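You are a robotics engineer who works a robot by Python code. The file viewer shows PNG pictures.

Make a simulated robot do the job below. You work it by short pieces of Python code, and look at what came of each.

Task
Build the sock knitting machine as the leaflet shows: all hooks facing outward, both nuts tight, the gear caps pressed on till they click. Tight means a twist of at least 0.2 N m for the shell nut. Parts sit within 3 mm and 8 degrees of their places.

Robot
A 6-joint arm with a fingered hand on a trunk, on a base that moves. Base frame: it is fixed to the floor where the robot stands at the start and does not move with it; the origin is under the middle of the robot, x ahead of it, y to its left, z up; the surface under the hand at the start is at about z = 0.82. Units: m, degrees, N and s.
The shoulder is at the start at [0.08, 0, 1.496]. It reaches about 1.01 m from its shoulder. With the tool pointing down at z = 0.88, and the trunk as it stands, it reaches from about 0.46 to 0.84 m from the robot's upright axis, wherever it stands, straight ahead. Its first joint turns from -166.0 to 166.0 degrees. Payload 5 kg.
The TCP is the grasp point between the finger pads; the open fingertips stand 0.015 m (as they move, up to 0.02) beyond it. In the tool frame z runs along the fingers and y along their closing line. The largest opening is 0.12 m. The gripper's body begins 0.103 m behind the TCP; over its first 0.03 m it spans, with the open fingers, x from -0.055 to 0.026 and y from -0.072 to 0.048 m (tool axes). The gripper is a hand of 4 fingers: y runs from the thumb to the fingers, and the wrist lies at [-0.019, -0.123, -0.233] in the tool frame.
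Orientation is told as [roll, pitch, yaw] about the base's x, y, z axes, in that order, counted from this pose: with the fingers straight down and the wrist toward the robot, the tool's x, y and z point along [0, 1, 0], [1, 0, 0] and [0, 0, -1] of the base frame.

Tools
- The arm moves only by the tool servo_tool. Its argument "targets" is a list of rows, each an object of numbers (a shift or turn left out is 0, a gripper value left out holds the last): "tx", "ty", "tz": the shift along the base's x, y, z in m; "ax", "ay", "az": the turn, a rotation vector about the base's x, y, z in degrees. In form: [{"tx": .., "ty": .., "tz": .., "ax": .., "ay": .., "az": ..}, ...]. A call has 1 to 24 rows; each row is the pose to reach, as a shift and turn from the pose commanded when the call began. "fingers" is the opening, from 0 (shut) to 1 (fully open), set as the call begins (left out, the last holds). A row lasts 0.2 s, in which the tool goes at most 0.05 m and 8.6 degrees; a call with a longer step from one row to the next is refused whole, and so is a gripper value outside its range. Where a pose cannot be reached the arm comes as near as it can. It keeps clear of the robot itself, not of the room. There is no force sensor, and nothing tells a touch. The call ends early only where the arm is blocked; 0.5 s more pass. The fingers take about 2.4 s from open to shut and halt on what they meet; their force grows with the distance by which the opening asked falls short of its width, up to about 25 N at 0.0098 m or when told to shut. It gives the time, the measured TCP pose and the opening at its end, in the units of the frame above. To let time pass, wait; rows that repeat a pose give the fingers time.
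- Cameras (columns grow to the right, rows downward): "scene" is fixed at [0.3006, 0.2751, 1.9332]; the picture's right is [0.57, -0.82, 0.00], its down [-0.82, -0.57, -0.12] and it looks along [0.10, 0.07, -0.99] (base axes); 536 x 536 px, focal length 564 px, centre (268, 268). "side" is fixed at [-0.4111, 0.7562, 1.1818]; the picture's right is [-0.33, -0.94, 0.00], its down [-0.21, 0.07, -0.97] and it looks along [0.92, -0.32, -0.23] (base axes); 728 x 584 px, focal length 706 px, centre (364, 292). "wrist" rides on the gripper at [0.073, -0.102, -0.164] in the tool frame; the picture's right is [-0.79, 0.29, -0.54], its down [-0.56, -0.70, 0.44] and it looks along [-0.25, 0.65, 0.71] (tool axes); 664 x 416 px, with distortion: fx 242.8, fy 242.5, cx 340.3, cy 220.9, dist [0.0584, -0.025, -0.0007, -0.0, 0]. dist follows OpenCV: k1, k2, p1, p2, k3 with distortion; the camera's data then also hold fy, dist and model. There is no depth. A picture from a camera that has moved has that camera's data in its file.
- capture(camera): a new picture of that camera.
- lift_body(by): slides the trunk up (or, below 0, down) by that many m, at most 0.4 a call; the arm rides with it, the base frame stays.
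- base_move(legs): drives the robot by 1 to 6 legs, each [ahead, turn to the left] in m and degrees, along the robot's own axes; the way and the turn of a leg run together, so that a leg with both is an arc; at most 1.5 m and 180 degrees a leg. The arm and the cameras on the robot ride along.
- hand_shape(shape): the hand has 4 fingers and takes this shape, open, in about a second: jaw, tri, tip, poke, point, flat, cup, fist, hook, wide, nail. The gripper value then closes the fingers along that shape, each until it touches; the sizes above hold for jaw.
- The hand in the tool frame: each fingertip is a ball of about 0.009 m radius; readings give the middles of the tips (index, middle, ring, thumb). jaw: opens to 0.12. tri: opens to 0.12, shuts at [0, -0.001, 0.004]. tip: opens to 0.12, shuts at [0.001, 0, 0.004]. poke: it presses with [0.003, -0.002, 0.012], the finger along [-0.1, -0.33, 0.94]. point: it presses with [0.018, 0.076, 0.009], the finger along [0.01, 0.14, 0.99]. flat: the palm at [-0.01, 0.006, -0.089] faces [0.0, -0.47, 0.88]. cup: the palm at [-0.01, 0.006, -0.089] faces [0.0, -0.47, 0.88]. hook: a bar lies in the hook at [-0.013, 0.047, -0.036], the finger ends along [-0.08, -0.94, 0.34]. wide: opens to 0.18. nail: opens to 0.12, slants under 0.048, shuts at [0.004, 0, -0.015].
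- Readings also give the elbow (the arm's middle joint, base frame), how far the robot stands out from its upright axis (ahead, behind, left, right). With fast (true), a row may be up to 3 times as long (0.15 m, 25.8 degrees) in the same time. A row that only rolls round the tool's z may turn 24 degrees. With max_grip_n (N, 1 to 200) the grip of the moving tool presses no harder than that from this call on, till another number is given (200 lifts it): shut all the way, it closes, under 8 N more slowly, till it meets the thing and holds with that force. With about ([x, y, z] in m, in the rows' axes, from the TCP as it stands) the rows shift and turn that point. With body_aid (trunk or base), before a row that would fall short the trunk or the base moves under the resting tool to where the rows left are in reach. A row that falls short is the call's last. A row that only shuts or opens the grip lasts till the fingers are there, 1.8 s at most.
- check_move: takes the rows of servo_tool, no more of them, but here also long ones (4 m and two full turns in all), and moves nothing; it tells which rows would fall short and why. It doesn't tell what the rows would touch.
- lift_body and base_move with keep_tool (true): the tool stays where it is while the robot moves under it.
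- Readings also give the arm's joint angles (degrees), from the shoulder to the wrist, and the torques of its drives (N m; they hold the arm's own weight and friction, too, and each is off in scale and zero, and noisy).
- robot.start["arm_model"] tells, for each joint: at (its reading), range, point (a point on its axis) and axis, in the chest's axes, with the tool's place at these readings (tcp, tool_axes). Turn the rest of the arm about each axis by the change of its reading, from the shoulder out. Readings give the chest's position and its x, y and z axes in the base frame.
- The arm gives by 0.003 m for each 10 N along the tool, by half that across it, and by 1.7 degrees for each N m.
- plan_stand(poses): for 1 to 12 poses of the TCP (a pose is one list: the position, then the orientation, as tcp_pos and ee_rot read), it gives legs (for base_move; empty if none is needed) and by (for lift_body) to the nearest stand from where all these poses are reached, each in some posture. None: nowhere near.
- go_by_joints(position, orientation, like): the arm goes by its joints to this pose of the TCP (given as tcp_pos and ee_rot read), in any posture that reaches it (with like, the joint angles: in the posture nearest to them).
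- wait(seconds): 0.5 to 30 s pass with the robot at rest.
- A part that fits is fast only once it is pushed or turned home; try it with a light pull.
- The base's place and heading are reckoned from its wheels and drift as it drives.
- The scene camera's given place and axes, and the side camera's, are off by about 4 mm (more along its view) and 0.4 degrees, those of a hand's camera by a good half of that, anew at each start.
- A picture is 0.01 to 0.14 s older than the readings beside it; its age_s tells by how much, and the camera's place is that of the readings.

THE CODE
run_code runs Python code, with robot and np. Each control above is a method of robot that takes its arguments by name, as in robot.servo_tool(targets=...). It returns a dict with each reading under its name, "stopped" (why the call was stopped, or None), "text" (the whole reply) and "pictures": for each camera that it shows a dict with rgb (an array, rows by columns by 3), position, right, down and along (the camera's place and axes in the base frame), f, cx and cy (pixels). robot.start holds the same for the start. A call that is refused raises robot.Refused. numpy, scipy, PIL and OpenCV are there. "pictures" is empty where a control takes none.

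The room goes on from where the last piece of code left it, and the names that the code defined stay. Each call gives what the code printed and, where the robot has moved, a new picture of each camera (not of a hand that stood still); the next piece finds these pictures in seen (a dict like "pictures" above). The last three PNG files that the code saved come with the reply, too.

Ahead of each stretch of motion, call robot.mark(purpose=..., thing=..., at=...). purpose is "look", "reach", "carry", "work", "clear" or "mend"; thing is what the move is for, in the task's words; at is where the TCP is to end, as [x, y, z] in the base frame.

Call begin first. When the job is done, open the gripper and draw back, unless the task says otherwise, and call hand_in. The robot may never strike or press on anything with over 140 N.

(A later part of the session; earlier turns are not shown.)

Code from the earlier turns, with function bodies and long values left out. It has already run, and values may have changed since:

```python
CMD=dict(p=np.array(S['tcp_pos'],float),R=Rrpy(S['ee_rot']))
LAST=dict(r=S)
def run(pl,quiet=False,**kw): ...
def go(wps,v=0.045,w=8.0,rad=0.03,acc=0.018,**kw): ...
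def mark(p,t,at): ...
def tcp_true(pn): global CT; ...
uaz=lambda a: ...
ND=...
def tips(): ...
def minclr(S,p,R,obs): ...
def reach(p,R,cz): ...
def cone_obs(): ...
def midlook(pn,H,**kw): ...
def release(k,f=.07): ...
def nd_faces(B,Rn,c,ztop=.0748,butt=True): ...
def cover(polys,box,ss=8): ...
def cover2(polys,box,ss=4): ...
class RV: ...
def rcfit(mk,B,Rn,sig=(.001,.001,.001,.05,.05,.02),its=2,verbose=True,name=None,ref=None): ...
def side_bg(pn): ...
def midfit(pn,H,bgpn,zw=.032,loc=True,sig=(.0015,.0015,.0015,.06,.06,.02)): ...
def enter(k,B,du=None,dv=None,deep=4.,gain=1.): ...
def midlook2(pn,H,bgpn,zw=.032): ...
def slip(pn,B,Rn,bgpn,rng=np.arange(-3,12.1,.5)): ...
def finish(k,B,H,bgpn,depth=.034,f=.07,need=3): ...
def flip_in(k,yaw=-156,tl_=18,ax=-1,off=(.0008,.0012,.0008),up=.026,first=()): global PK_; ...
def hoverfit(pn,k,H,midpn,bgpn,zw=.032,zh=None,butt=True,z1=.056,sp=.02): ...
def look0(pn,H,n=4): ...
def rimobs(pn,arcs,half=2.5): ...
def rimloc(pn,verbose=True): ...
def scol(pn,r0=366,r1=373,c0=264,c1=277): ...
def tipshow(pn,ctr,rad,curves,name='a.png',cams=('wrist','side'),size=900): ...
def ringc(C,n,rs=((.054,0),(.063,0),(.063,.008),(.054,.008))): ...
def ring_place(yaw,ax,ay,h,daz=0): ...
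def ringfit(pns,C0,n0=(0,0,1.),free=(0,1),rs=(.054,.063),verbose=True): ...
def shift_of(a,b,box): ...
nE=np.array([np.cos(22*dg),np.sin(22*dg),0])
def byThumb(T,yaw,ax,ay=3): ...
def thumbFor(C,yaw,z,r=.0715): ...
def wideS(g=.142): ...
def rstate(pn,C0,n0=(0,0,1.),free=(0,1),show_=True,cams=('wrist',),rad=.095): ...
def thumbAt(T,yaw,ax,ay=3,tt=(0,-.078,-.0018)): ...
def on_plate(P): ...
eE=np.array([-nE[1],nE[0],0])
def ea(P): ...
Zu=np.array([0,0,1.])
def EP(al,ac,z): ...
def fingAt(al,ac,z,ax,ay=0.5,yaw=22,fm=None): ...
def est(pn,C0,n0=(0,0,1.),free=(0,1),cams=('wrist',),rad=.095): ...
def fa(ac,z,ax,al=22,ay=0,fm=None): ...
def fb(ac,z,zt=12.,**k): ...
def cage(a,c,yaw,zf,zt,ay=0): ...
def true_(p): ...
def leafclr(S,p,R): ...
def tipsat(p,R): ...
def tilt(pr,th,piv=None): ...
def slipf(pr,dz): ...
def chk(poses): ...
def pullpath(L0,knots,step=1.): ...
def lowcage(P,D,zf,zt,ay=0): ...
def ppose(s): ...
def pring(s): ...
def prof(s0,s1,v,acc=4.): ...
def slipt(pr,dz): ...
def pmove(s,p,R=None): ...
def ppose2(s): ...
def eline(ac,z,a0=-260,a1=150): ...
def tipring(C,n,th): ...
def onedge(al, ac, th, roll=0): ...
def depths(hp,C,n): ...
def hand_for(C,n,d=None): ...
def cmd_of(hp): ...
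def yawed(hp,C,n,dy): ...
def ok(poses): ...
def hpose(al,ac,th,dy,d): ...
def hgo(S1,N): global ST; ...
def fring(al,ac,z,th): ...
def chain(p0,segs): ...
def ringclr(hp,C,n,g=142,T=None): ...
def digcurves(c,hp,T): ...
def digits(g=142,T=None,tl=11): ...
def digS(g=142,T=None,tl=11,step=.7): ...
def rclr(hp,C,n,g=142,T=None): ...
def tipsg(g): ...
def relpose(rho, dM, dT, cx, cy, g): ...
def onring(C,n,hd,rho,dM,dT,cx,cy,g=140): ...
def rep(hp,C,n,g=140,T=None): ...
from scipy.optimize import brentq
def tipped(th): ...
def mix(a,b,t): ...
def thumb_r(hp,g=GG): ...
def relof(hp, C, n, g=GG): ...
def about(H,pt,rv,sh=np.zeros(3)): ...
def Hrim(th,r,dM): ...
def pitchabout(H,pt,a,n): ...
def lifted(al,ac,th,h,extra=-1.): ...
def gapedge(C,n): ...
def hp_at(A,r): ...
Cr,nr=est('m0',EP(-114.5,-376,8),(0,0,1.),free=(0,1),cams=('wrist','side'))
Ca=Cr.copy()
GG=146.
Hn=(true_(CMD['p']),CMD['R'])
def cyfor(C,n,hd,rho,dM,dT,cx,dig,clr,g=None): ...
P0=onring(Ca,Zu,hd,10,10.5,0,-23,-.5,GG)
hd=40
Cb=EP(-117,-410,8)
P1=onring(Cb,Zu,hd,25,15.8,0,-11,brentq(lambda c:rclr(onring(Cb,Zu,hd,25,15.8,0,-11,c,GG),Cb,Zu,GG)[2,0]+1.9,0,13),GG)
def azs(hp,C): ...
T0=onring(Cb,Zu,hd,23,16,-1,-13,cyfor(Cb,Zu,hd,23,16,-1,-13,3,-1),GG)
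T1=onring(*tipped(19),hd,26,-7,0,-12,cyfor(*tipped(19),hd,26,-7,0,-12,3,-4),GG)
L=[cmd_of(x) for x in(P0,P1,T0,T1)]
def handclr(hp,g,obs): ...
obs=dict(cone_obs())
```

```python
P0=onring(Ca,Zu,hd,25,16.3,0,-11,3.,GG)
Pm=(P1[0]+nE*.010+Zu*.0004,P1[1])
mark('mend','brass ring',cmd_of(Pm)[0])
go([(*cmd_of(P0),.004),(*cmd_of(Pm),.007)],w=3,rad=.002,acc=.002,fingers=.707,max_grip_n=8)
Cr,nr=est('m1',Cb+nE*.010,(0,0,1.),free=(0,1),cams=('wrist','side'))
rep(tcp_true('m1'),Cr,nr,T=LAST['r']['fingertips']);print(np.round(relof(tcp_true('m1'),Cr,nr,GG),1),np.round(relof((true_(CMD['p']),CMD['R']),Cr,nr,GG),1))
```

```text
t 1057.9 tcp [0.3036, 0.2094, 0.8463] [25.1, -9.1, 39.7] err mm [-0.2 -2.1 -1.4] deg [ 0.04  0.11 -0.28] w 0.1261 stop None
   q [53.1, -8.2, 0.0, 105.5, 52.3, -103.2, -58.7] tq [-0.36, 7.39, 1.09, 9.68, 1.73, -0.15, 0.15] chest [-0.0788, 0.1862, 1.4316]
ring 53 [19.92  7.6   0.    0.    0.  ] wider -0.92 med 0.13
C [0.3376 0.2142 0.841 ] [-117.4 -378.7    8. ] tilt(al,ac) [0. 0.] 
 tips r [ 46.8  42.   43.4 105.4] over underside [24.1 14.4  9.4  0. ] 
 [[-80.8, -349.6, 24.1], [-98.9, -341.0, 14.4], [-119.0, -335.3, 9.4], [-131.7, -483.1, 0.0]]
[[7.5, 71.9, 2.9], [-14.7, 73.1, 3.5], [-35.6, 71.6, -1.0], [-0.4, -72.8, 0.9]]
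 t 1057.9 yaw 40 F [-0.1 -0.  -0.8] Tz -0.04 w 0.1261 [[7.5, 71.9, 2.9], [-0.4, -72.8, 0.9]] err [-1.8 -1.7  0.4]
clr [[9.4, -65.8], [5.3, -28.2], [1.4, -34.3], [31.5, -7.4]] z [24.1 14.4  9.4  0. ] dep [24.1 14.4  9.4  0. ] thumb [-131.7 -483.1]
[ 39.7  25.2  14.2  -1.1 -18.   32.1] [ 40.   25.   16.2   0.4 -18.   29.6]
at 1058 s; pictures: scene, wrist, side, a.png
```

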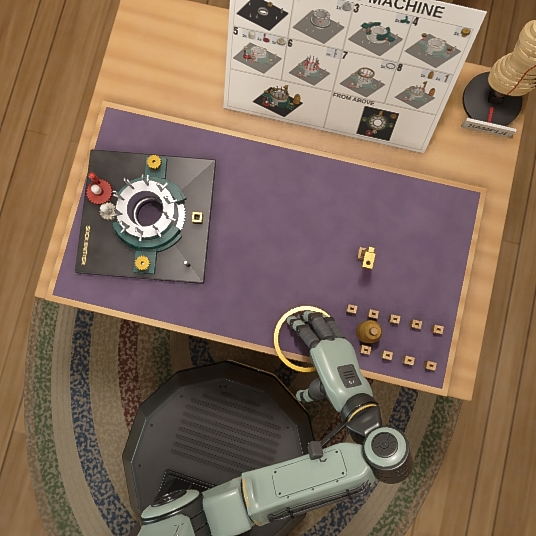

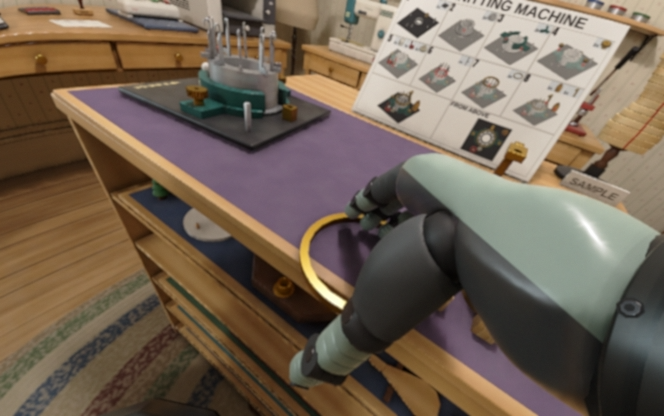

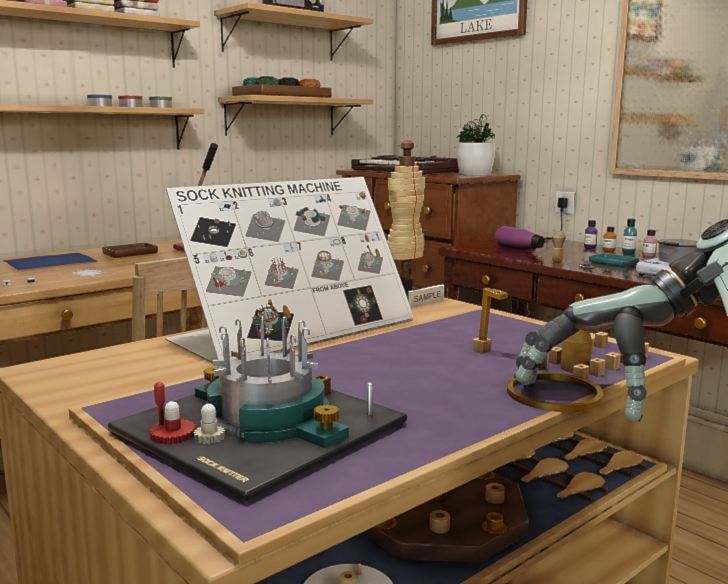

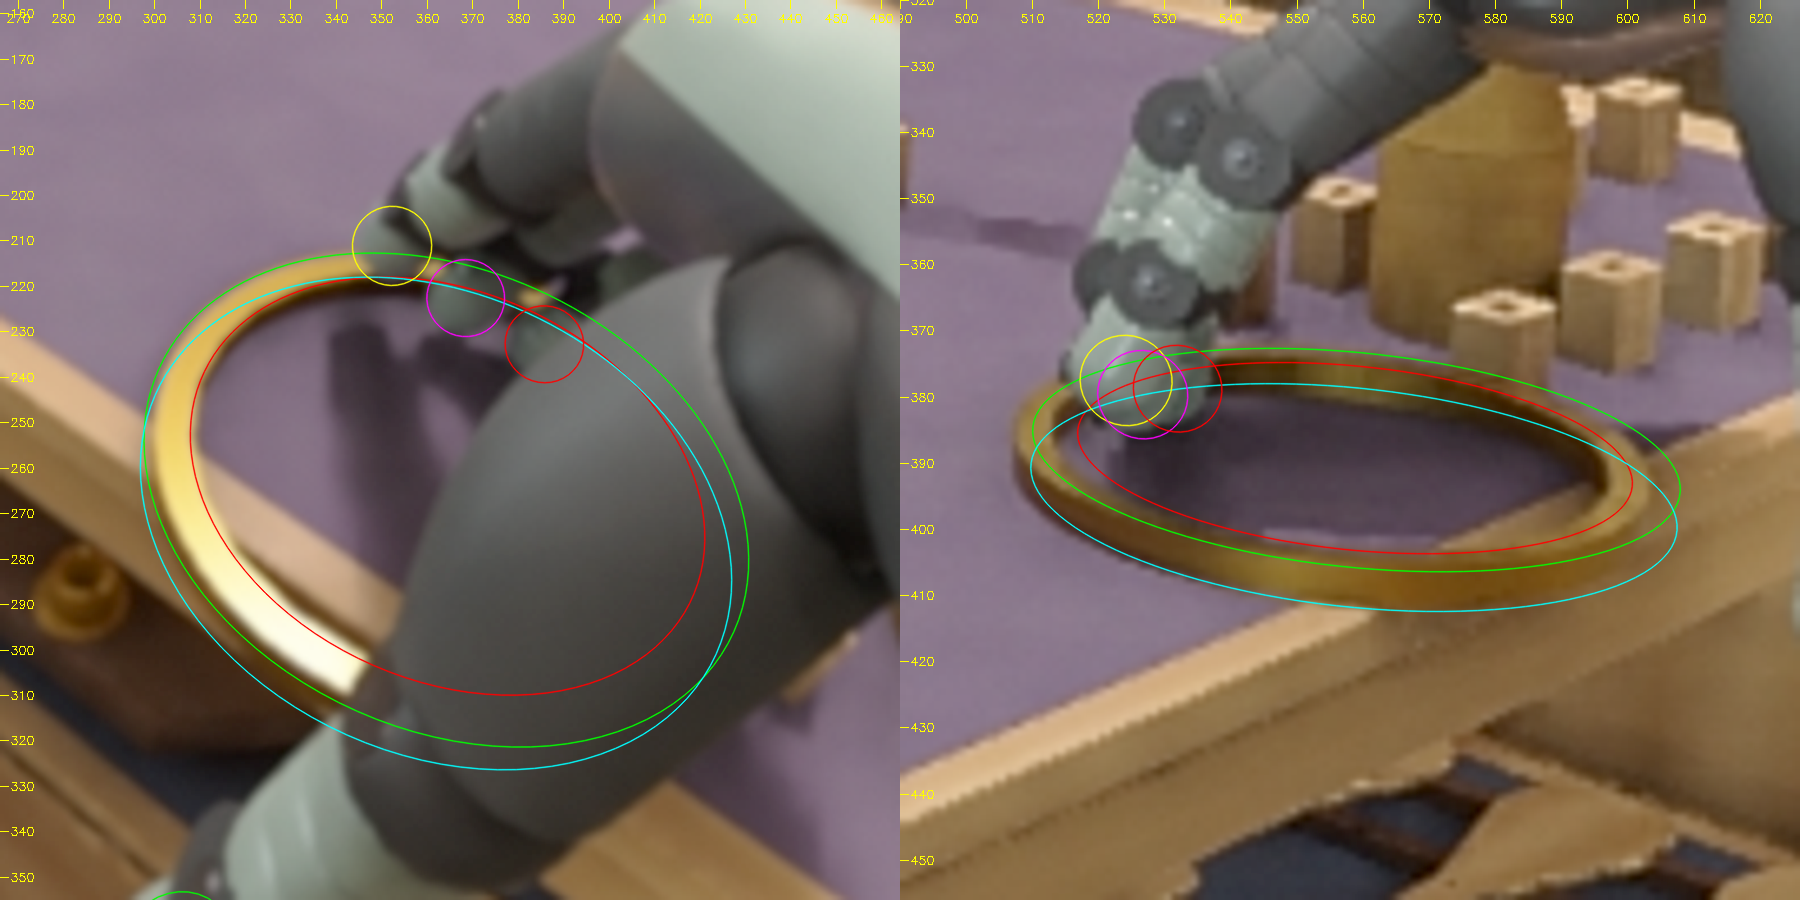

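```python
Cr,nr=ringfit([('m1','wrist'),('m1','side')],EP(-115.5,-374,8),Zu,(0,1));print(ea(Cr))
Ca=Cr.copy();hd=46;Hn=(true_(CMD['p']),CMD['R'])
U0=(Hn[0]+Zu*.010,Hn[1]);U1=onring(Ca,Zu,hd,16,21,6,-20,3,GG);U2=onring(Ca,Zu,hd,12,16,3,-20,1.,GG);P0=onring(Ca,Zu,hd,12,9.3,0,-20,1.5,GG)
for a,b in((Hn,U0),(U0,U1),(U1,U2),(U2,P0)):
    for t in(.5,1): rep(mix(a,b,t),Ca,Zu,GG)
print(ok([cmd_of(x) for x in(U0,U1,U2,P0)]),handclr(U1,GG,obs))
mark('mend','brass ring',cmd_of(P0)[0])
go([(*cmd_of(U0),.006),(*cmd_of(U1),.012),(*cmd_of(U2),.005),(*cmd_of(P0),.003)],w=4,rad=.004,acc=.004)
Cr,nr=est('m2',Ca,(0,0,1.),free=(0,1),cams=('wrist','side'))
rep(tcp_true('m2'),Cr,nr,T=LAST['r']['fingertips']);print(np.round(relof(tcp_true('m2'),Cr,nr,GG),1),np.round(relof((true_(CMD['p']),CMD['R']),Cr,nr,GG),1))
```

```text
ring 81 [-0.04 -1.05  0.    0.    0.  ] wider -0.75 med 0.26
[-116.5 -374.4    8. ]
clr [[15.9, -72.4], [10.7, -44.0], [5.0, -34.8], [34.2, -8.2]] z [31.1 21.2 15.6  5.4] dep [31.1 21.2 15.6  5.4] thumb [-130.7 -480.9]
clr [[20.7, -75.4], [14.5, -53.0], [8.4, -49.0], [34.9, -8.8]] z [36.1 26.2 20.6 10.4] dep [36.1 26.2 20.6 10.4] thumb [-130.7 -480.9]
clr [[15.8, -90.0], [7.4, -90.0], [3.5, -90.0], [19.9, -9.0]] z [32.1 23.7 19.8  8. ] dep [32.1 23.7 19.8  8. ] thumb [-129.4 -466.2]
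clr [[15.0, -57.7], [7.0, -57.9], [6.2, -48.3], [4.9, -7.9]] z [27.7 21.  18.8  6. ] dep [27.7 21.  18.8  6. ] thumb [-128.1 -451.3]
clr [[13.0, -50.7], [5.6, -49.1], [5.6, -40.8], [3.8, -8.1]] z [24.5 18.5 17.1  4.5] dep [24.5 18.5 17.1  4.5] thumb [-127.8 -450.5]
clr [[11.4, -42.4], [4.5, -38.6], [5.3, -32.8], [2.7, -8.3]] z [21.3 16.  15.3  3. ] dep [21.3 16.  15.3  3. ] thumb [-127.5 -449.6]
clr [[9.2, -34.6], [2.5, -25.4], [3.6, -19.7], [2.8, -7.6]] z [17.9 12.7 12.   1.5] dep [17.9 12.7 12.   1.5] thumb [-127.7 -450. ]
clr [[7.3, -30.0], [1.3, -7.7], [2.6, -3.4], [2.8, -10.0]] z [14.6  9.3  8.6  0. ] dep [14.6  9.3  8.6 -0. ] thumb [-127.8 -450.3]
every row is in reach ('cone2', 46)
t 1060.2 tcp [0.3263, 0.2308, 0.8418] [11.9, -5.1, 45.7] err mm [ 0.1 -1.2 -1. ] deg [-0.33  0.18 -0.31] w 0.1262 stop None
   q [42.2, -10.2, 0.0, 111.8, 43.6, -94.7, -60.6] tq [0.08, 6.39, 0.9, 9.78, 1.22, 0.13, 0.14] chest [-0.0792, 0.1861, 1.4317]
ring 107 [-0.48  0.74  0.    0.    0.  ] wider -0.23 med 0.15
C [0.3407 0.2175 0.841 ] [-115.6 -374.6    8. ] tilt(al,ac) [0. 0.] 
 tips r [76.  72.5 73.8 76. ] over underside [14.9 10.  10.6  2. ] 
 [[-61.7, -321.0, 14.9], [-80.4, -311.2, 10.0], [-100.5, -302.3, 10.6], [-127.2, -449.7, 2.0]]
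[[7.5, 71.9, 2.9], [-14.1, 72.9, 3.3], [-35.5, 73.0, -1.9], [-0.4, -72.8, 0.9]]
 t 1060.2 yaw 46 F [-0.4 -1.2  0.1] Tz -0.08 w 0.1262 [[7.5, 71.9, 2.9], [-0.4, -72.8, 0.9]] err [-1.1 -0.9  0.7]
clr [[6.7, -29.9], [1.8, -11.6], [3.2, -13.1], [2.3, -10.2]] z [14.9 10.  10.6  2. ] dep [14.9 10.  10.6  2. ] thumb [-127.2 -449.7]
[ 45.8  12.2   9.3   0.7 -19.8   1. ] [ 46.   12.    9.3   0.  -19.1   1.7]
at 1060 s; pictures: scene, wrist, side, a.png
```

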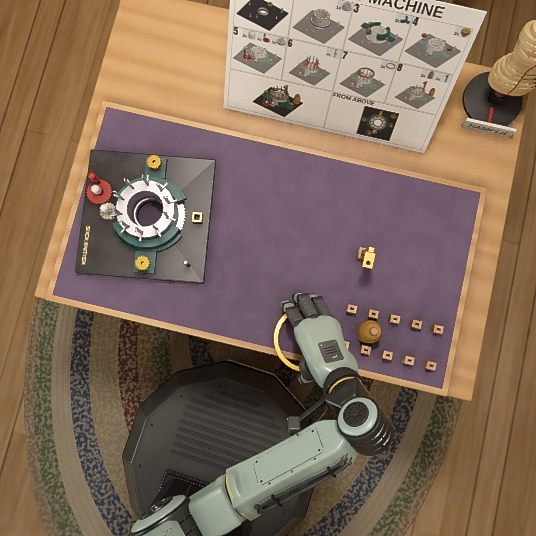

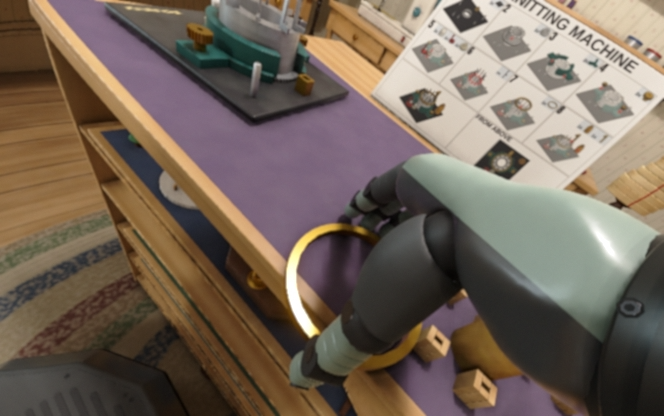

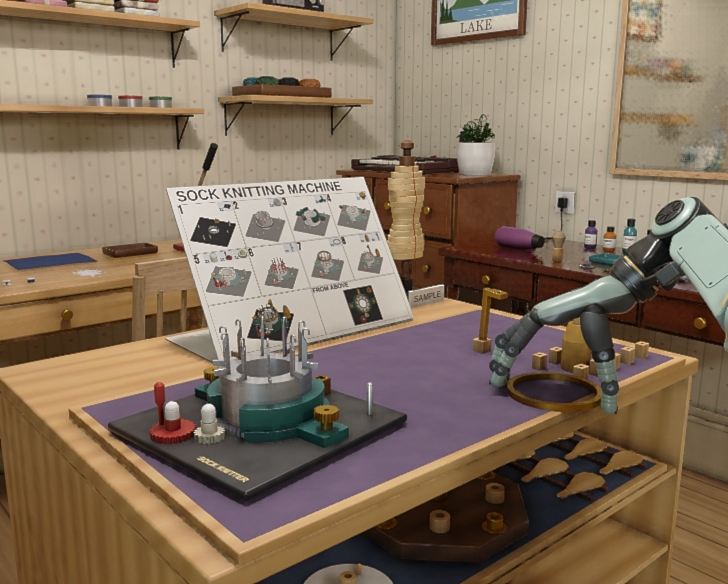

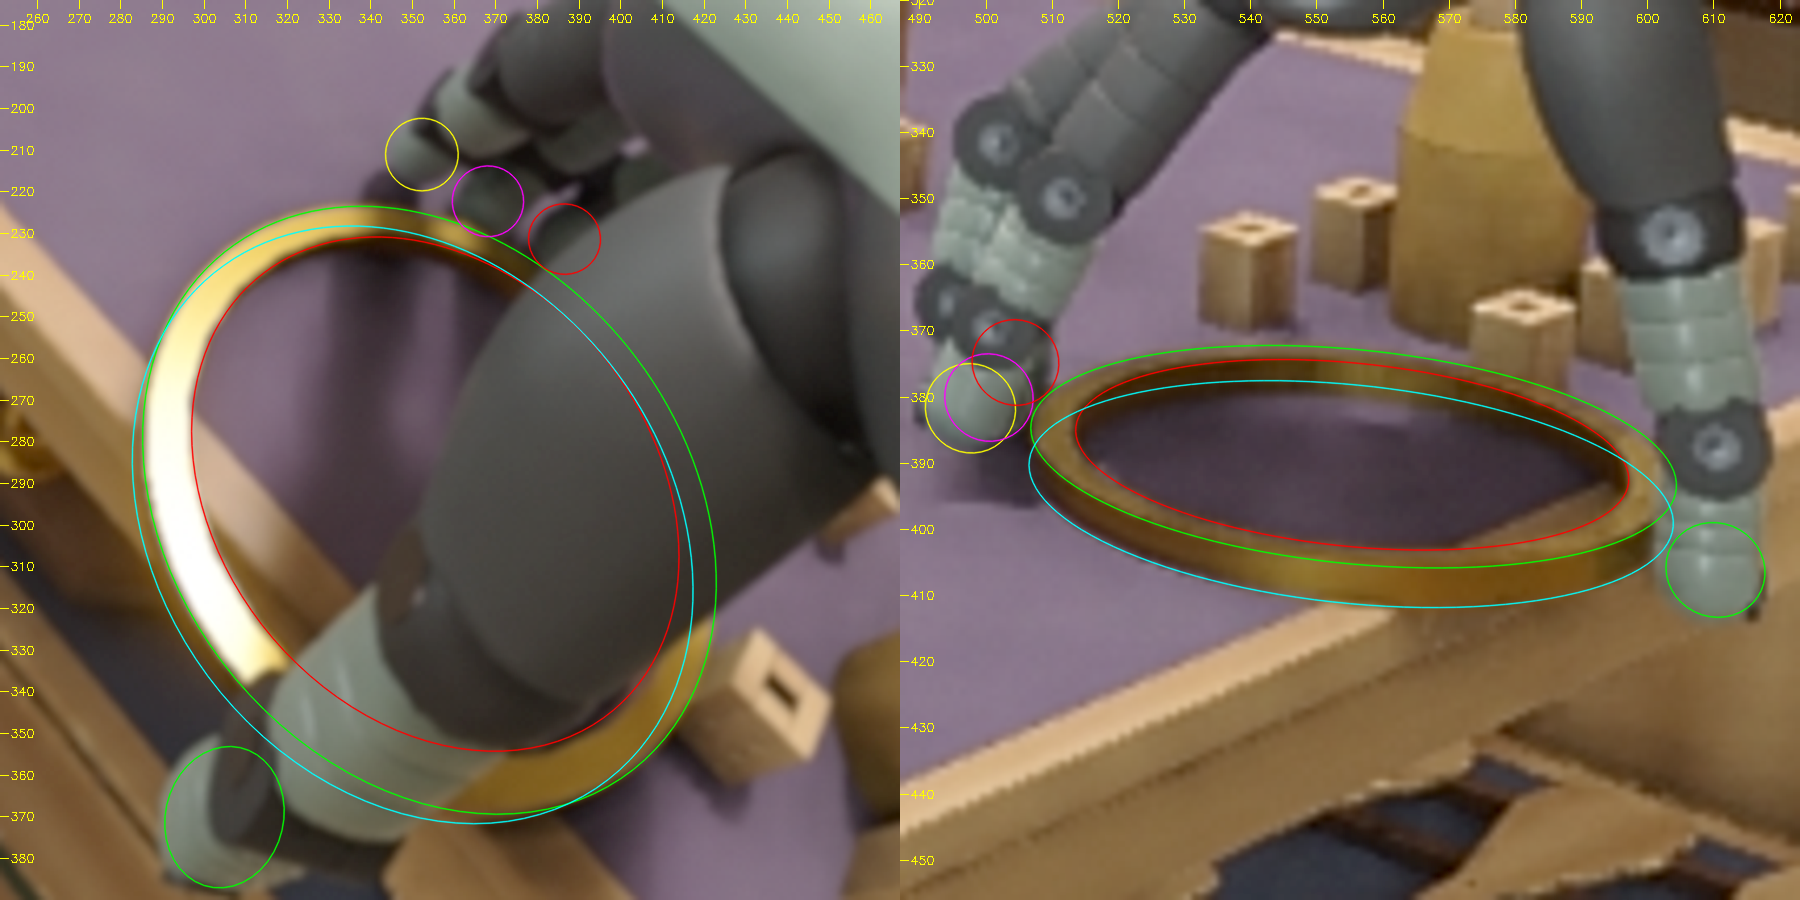

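```python
Ca=Cr.copy()
P0=onring(Ca,Zu,hd,13.5,7.4,0,-21,3.5,GG);P1=onring(Ca-nE*.016,Zu,hd,13.5,7.6,0,-21,5.2,GG);rep(P0,Ca,Zu,GG);rep(P1,Ca-nE*.016,Zu,GG)
mark('mend','brass ring',cmd_of(P1)[0])
go([(*cmd_of(P0),.002),(*cmd_of(P1),.004)],w=3,rad=.001,acc=.002)
Cr,nr=est('m3',Ca-nE*.015,(0,0,1.),free=(0,1),cams=('wrist','side'))
rep(tcp_true('m3'),Cr,nr,T=LAST['r']['fingertips']);print(np.round(relof(tcp_true('m3'),Cr,nr,GG),1),np.round(relof((true_(CMD['p']),CMD['R']),Cr,nr,GG),1))
```

```text
clr [[5.4, -31.0], [-0.6, -0.0], [0.5, -0.0], [4.8, -11.0]] z [13.2  7.4  6.2  0. ] dep [13.2  7.4  6.2  0. ] thumb [-126.8 -452.8]
clr [[4.1, -32.3], [-2.3, -0.0], [-1.2, -0.0], [6.5, -9.9]] z [13.4  7.6  6.4  0. ] dep [13.4  7.6  6.4  0. ] thumb [-127.5 -470.4]
t 1062.0 tcp [0.3084, 0.2245, 0.8409] [13.2, -5.3, 45.5] err mm [ 0.8 -0.3 -1.2] deg [ 0.06 -0.47 -0.53] w 0.1274 stop None
   q [45.4, -11.5, 0.0, 112.5, 44.5, -97.2, -62.3] tq [-0.03, 4.16, 0.83, 8.76, 0.55, -0.43, 0.12] chest [-0.0789, 0.1864, 1.4317]
ring 93 [ 1.86 -1.45  0.    0.    0.  ] wider -0.3 med 0.12
C [0.3287 0.2104 0.841 ] [-117.6 -388.4    8. ] tilt(al,ac) [0. 0.] 
 tips r [73.4 70.  70.4 81.3] over underside [13.9  9.6  9.2  0.8] 
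 [[-62.1, -340.4, 13.9], [-79.9, -329.5, 9.6], [-100.6, -320.1, 9.2], [-127.4, -469.1, 0.8]]
[[7.5, 71.9, 2.9], [-13.7, 74.3, 2.6], [-35.9, 74.6, -2.2], [-0.4, -72.8, 0.9]]
 t 1062.0 yaw 46 F [ 0.2 -3.2  2.6] Tz -0.10 w 0.1274 [[7.5, 71.9, 2.9], [-0.4, -72.8, 0.9]] err [-1.1  0.2  1. ]
clr [[4.0, -32.0], [-0.8, -12.2], [-0.4, -8.6], [7.2, -9.8]] z [13.9  9.6  9.2  0.8] dep [13.9  9.6  9.2  0.8] thumb [-127.4 -469.1]
[ 45.7  13.3   8.   -0.5 -23.6   5.4] [ 46.   13.5   7.6  -0.  -23.8   6.4]
at 1062 s; pictures: scene, wrist, side, a.png
```

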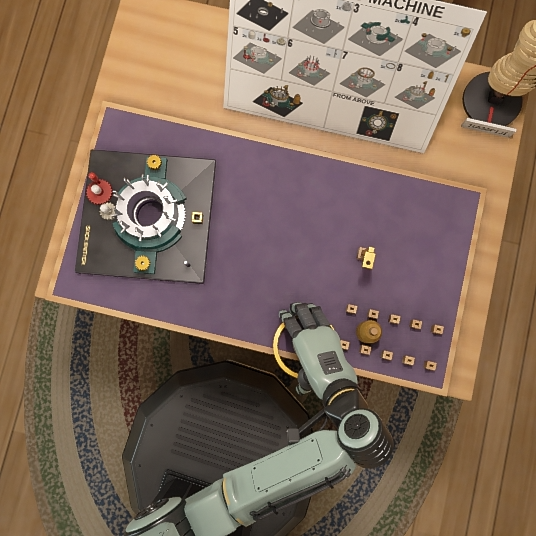

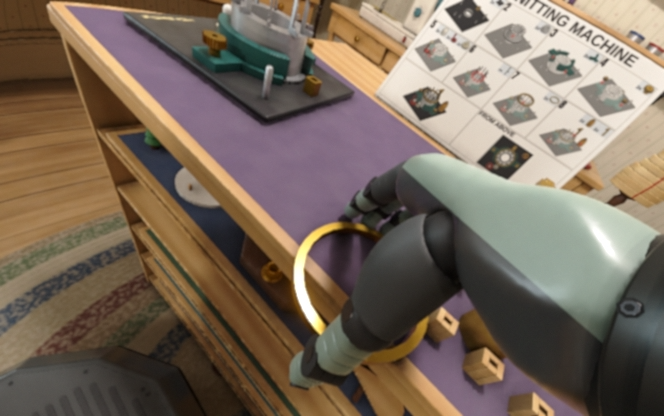

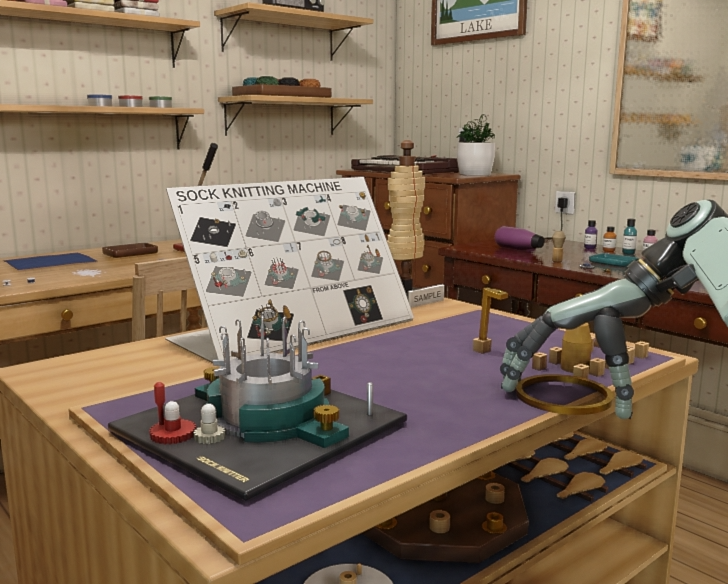

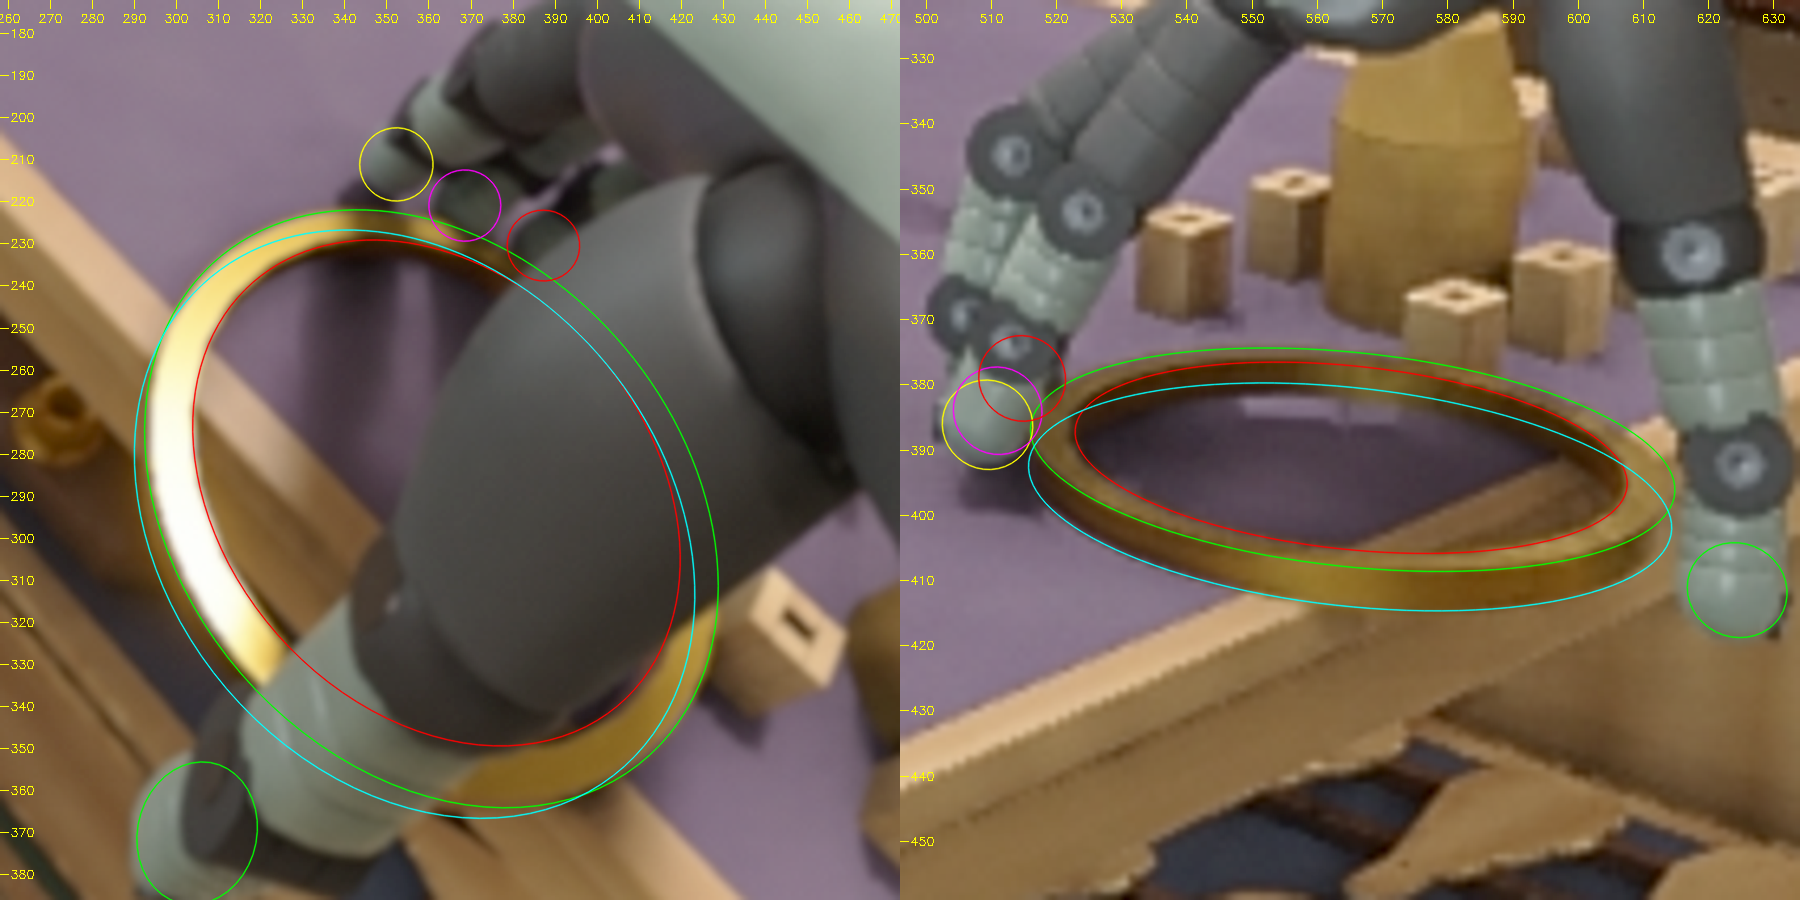

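```python
Hn=(true_(CMD['p']),CMD['R']);dv=-nE*.0205-eE*.002
Cb=Cr+dv-eE*.001;P2=(Hn[0]+dv+Zu*.0004,Hn[1])
T0=onring(Cb,Zu,hd,20,15.5,-1,-13,cyfor(Cb,Zu,hd,20,15.5,-1,-13,3,1.),GG)
Pb=(P2[0]+uaz(hd)*.003+Zu*.002,P2[1])
for t in(0,.33,.66,1): rep(mix(Pb,T0,t),Cb,Zu,GG)
print(ea(Cb),ok([cmd_of(P2),cmd_of(T0)]))
mark('mend','brass ring',cmd_of(T0)[0])
go([(*cmd_of(P2),.005)],acc=.002,quiet=True)
go([(*cmd_of(Pb),.003),(*cmd_of(T0),.004)],w=2.5,rad=.002,acc=.003)
Cr,nr=est('m4',Cb,(0,0,1.),free=(0,1),cams=('wrist','side'))
rep(tcp_true('m4'),Cr,nr,T=LAST['r']['fingertips']);print(np.round(relof(tcp_true('m4'),Cr,nr,GG),1),np.round(relof((true_(CMD['p']),CMD['R']),Cr,nr,GG),1))
```

```text
clr [[8.4, -30.4], [0.7, -12.8], [0.4, -5.0], [5.8, -11.7]] z [15.8 10.   8.8  2.4] dep [15.8 10.   8.8  2.4] thumb [-128.3 -488.1]
clr [[8.8, -37.7], [1.3, -23.4], [1.8, -9.9], [4.0, -11.1]] z [18.4 11.8  9.7  1.3] dep [18.4 11.8  9.7  1.3] thumb [-131.5 -486. ]
clr [[9.6, -46.5], [2.3, -32.1], [3.3, -13.6], [2.4, -9.9]] z [21.  13.6 10.7  0.1] dep [21.  13.6 10.7  0.1] thumb [-134.7 -483.8]
clr [[11.0, -54.3], [3.6, -38.9], [5.1, -16.4], [1.0, -8.0]] z [23.6 15.5 11.8 -1. ] dep [23.6 15.5 11.8 -1. ] thumb [-137.9 -481.5]
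[-120.6 -408.9    8. ] every row is in reach
t 1065.2 tcp [0.3, 0.2098, 0.8458] [20.1, -8.8, 45.9] err mm [-0.8 -0.6 -0.4] deg [-0.09  0.22 -0.08] w 0.1256 stop None
   q [51.4, -8.2, 0.0, 106.9, 50.4, -104.0, -63.9] tq [-0.98, 7.41, 1.02, 9.22, 1.77, -0.16, 0.15] chest [-0.0791, 0.1862, 1.4316]
ring 71 [ 2.9  -2.58  0.    0.    0.  ] wider -0.53 med 0.1
C [0.3137 0.1974 0.841 ] [-124.1 -407.2    8. ] tilt(al,ac) [0. 0.] 
 tips r [74.1 71.4 75.  74.8] over underside [23.6 16.7 13.5  0.5] 
 [[-73.4, -353.2, 23.6], [-91.4, -343.8, 16.7], [-111.3, -333.3, 13.5], [-138.5, -480.6, 0.5]]
[[7.5, 71.9, 2.9], [-13.9, 72.2, 2.5], [-36.2, 73.2, -2.0], [-0.4, -72.8, 0.9]]
 t 1065.2 yaw 46 F [0.2 1.2 0.5] Tz -0.03 w 0.1256 [[7.5, 71.9, 2.9], [-0.4, -72.8, 0.9]] err [ 0.1 -1.   0.3]
clr [[11.0, -53.7], [4.1, -44.9], [5.2, -23.9], [1.2, -8.8]] z [23.6 16.7 13.5  0.5] dep [23.6 16.7 13.5  0.5] thumb [-138.5 -480.6]
[ 45.8  20.1  15.4  -0.7 -16.5   1.2] [ 46.   20.   15.5  -1.  -16.9   1.7]
at 1065 s; pictures: scene, wrist, side, a.png
```

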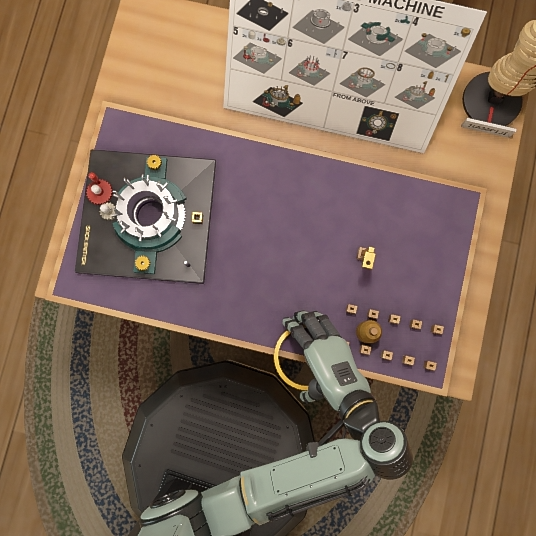

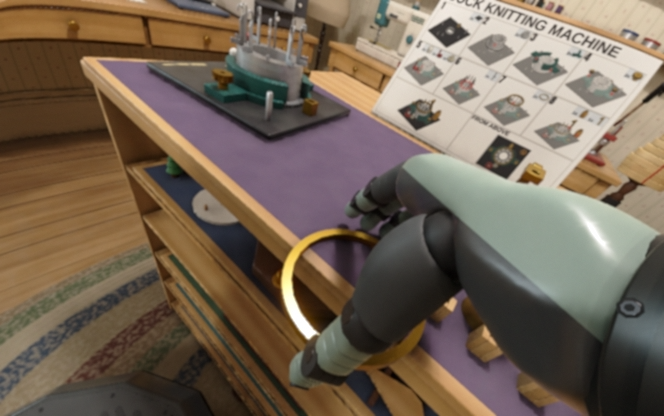

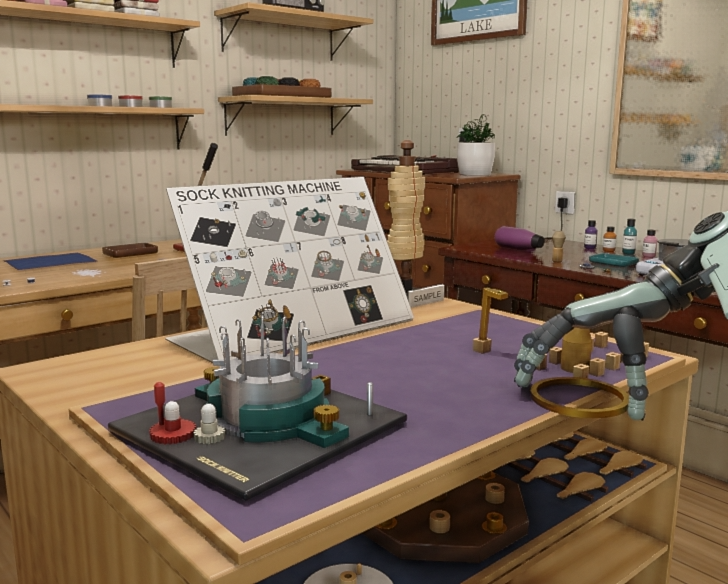

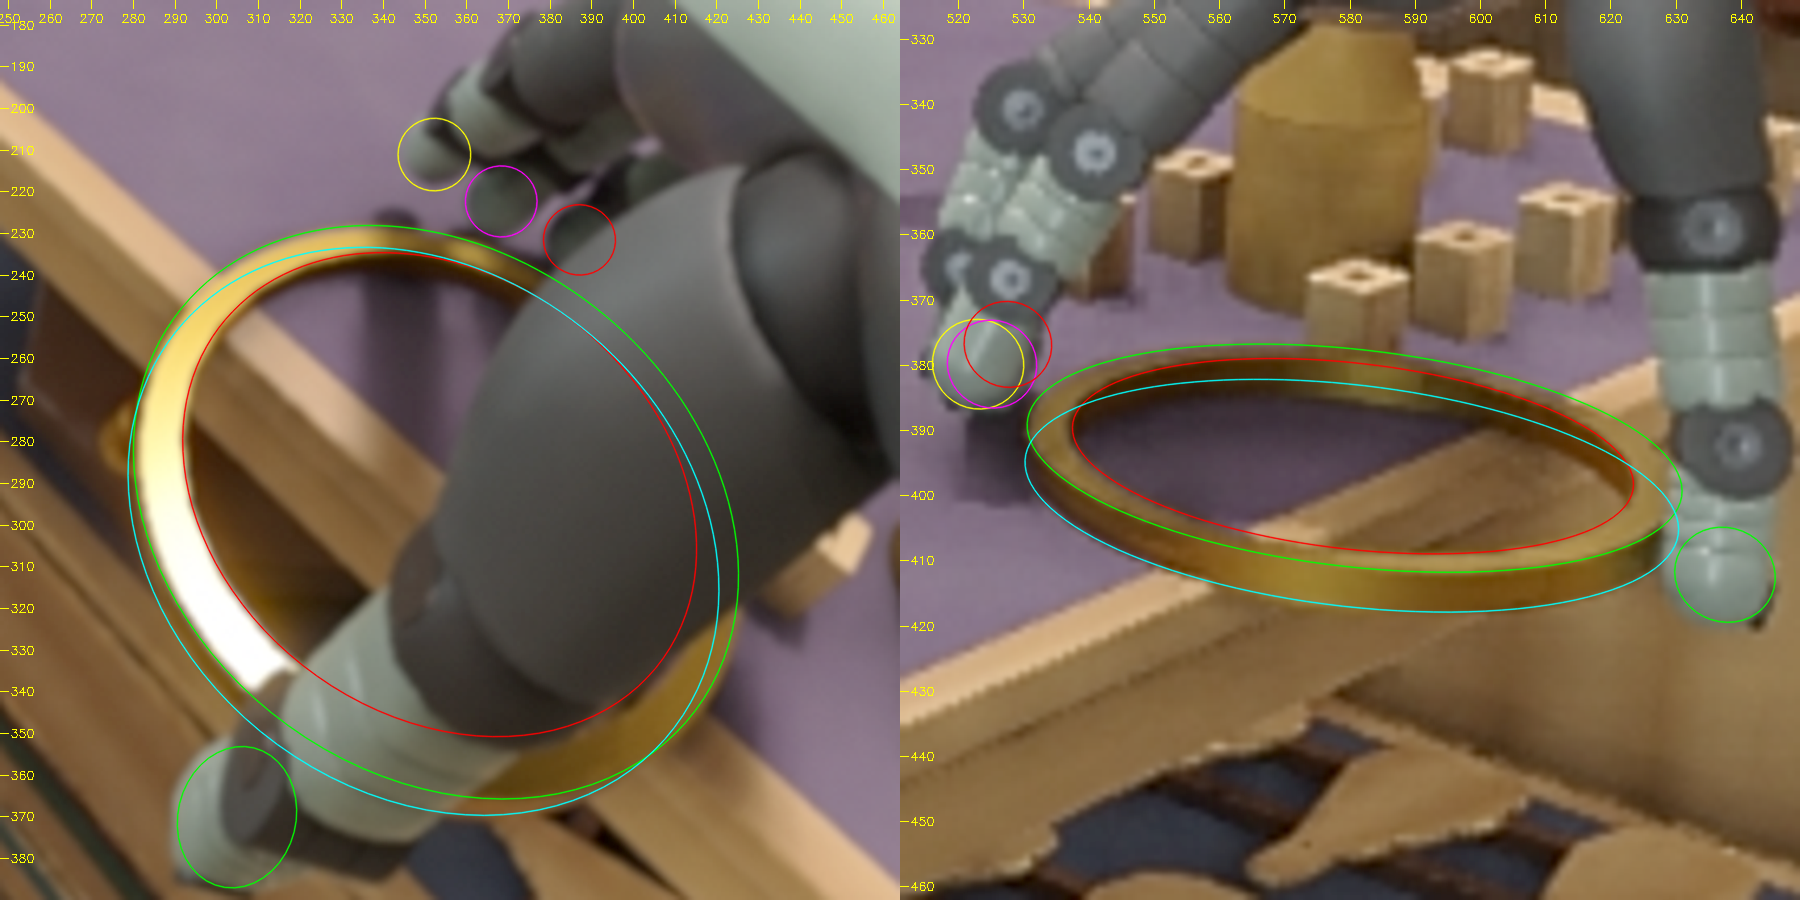

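```python
Cb=Cr.copy();Hn=(true_(CMD['p']),CMD['R'])
def Tp(th,clr,dT):
    A=tipped(th);u=th/19;rho=20+6*u;dM=15.5-22.5*u;return onring(*A,hd,rho,dM,dT,-12.5,brentq(lambda c:rclr(onring(*A,hd,rho,dM,dT,-12.5,c,GG),*A,GG)[3,0]-clr,-9,8),GG)
seq=[(0,-.8,0),(0,-2.6,0),(1,-3.6,-.5),(3.5,-4.2,-1),(7,-4.5,-1),(11,-4.7,-1),(15,-4.9,-1),(18,-5,-1),(19,-5,-1)]
L=[Tp(*s) for s in seq]
for s,x in zip(seq,L): rep(x,*tipped(s[0]),GG)
print(ok([cmd_of(x) for x in L]))
mark('mend','brass ring',cmd_of(L[-1])[0]);run([cmd_of(x) for x in L])
Cr,nr=est('m5',*tipped(17),free=(0,1,2,3,4),cams=('wrist','side'))
rep(tcp_true('m5'),Cr,nr,T=LAST['r']['fingertips']);print(np.round(relof(tcp_true('m5'),Cr,nr,GG),1))
```

```text
clr [[12.0, -50.3], [5.2, -33.8], [7.0, -14.3], [-0.8, -7.6]] z [23.7 15.5 11.8  0. ] dep [23.7 15.5 11.8 -0. ] thumb [-141.1 -477.9]
clr [[13.2, -46.7], [6.8, -29.9], [8.7, -12.8], [-2.6, -9.5]] z [23.7 15.5 11.8  0. ] dep [23.7 15.5 11.8 -0. ] thumb [-140.3 -476.2]
clr [[13.1, -42.9], [7.1, -24.2], [9.4, -8.0], [-3.6, -6.3]] z [23.8 15.7 12.1 -1.5] dep [22.6 14.3 10.5 -0.5] thumb [-139.9 -475.4]
clr [[12.0, -36.1], [6.7, -12.9], [9.7, -0.0], [-4.2, -7.9]] z [24.3 16.3 12.8 -4.4] dep [19.9 11.4  7.2 -1. ] thumb [-139.8 -474.9]
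clr [[10.3, -34.3], [6.6, -0.0], [9.9, -0.0], [-4.5, -7.3]] z [25.  17.2 13.8 -7.8] dep [16.2  7.2  2.6 -1. ] thumb [-139.7 -474.6]
clr [[8.2, -33.2], [6.7, -0.0], [9.9, 8.2], [-4.7, -13.2]] z [ 25.7  18.1  14.9 -11.7] dep [11.9  2.5 -2.6 -1. ] thumb [-139.7 -474.1]
clr [[6.2, -31.8], [6.7, 8.7], [11.1, 23.8], [-4.9, -12.0]] z [ 26.4  19.   16.  -15.6] dep [ 7.7 -2.3 -7.8 -1. ] thumb [-139.8 -473.3]
clr [[4.7, -31.3], [7.4, 21.7], [12.6, 34.2], [-5.0, -18.2]] z [ 26.9  19.7  16.8 -18.5] dep [  4.4  -5.8 -11.7  -1. ] thumb [-139.8 -472.6]
clr [[4.2, -30.1], [7.8, 25.8], [13.2, 35.5], [-5.0, -17.6]] z [ 27.1  19.9  17.1 -19.4] dep [  3.4  -7.  -13.   -1. ] thumb [-139.8 -472.3]
every row is in reach
t 1067.3 tcp [0.3059, 0.2087, 0.8379] [18.1, -17.8, 47.0] err mm [-0.9 -2.2 -0.9] deg [-0.07  0.2  -0.28] w 0.1288 stop None
   q [55.5, -8.6, 0.0, 102.3, 57.3, -102.3, -73.0] tq [-1.0, 8.0, 1.12, 9.13, 1.98, -0.01, 0.1] chest [-0.0791, 0.1861, 1.4316]
ring 43 [ 3.42  1.13 -2.84 -3.65  7.69] wider -0.32 med 0.16
C [0.3145 0.1974 0.8413] [-124.3 -406.5    8.3] tilt(al,ac) [ 0.5 -8.5] 
 tips r [75.1 74.1 78.5 70.2] over underside [18.9 12.   7.4 -6.8] 
 [[-75.7, -351.2, 27.1], [-93.8, -340.2, 22.0], [-113.1, -329.5, 19.0], [-140.2, -472.0, -16.4]]
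[[7.5, 71.9, 2.9], [-14.2, 72.6, 1.7], [-36.2, 73.2, -2.0], [0.5, -71.5, 0.2]]
 t 1067.3 yaw 47 F [-0.4  1.8  0.5] Tz -0.16 w 0.1288 [[7.5, 71.9, 2.9], [0.5, -71.5, 0.2]] err [-0.9 -2.4 -0.1]
clr [[8.3, -40.9], [3.9, -19.4], [7.6, -0.0], [-3.8, -7.2]] z [ 27.1  22.   19.  -16.4] dep [18.9 12.   7.4 -6.8] thumb [-140.2 -472. ]
[ 46.   22.1  10.   -9.2 -12.9  -1.4]
at 1067 s; pictures: scene, wrist, side, a.png
```

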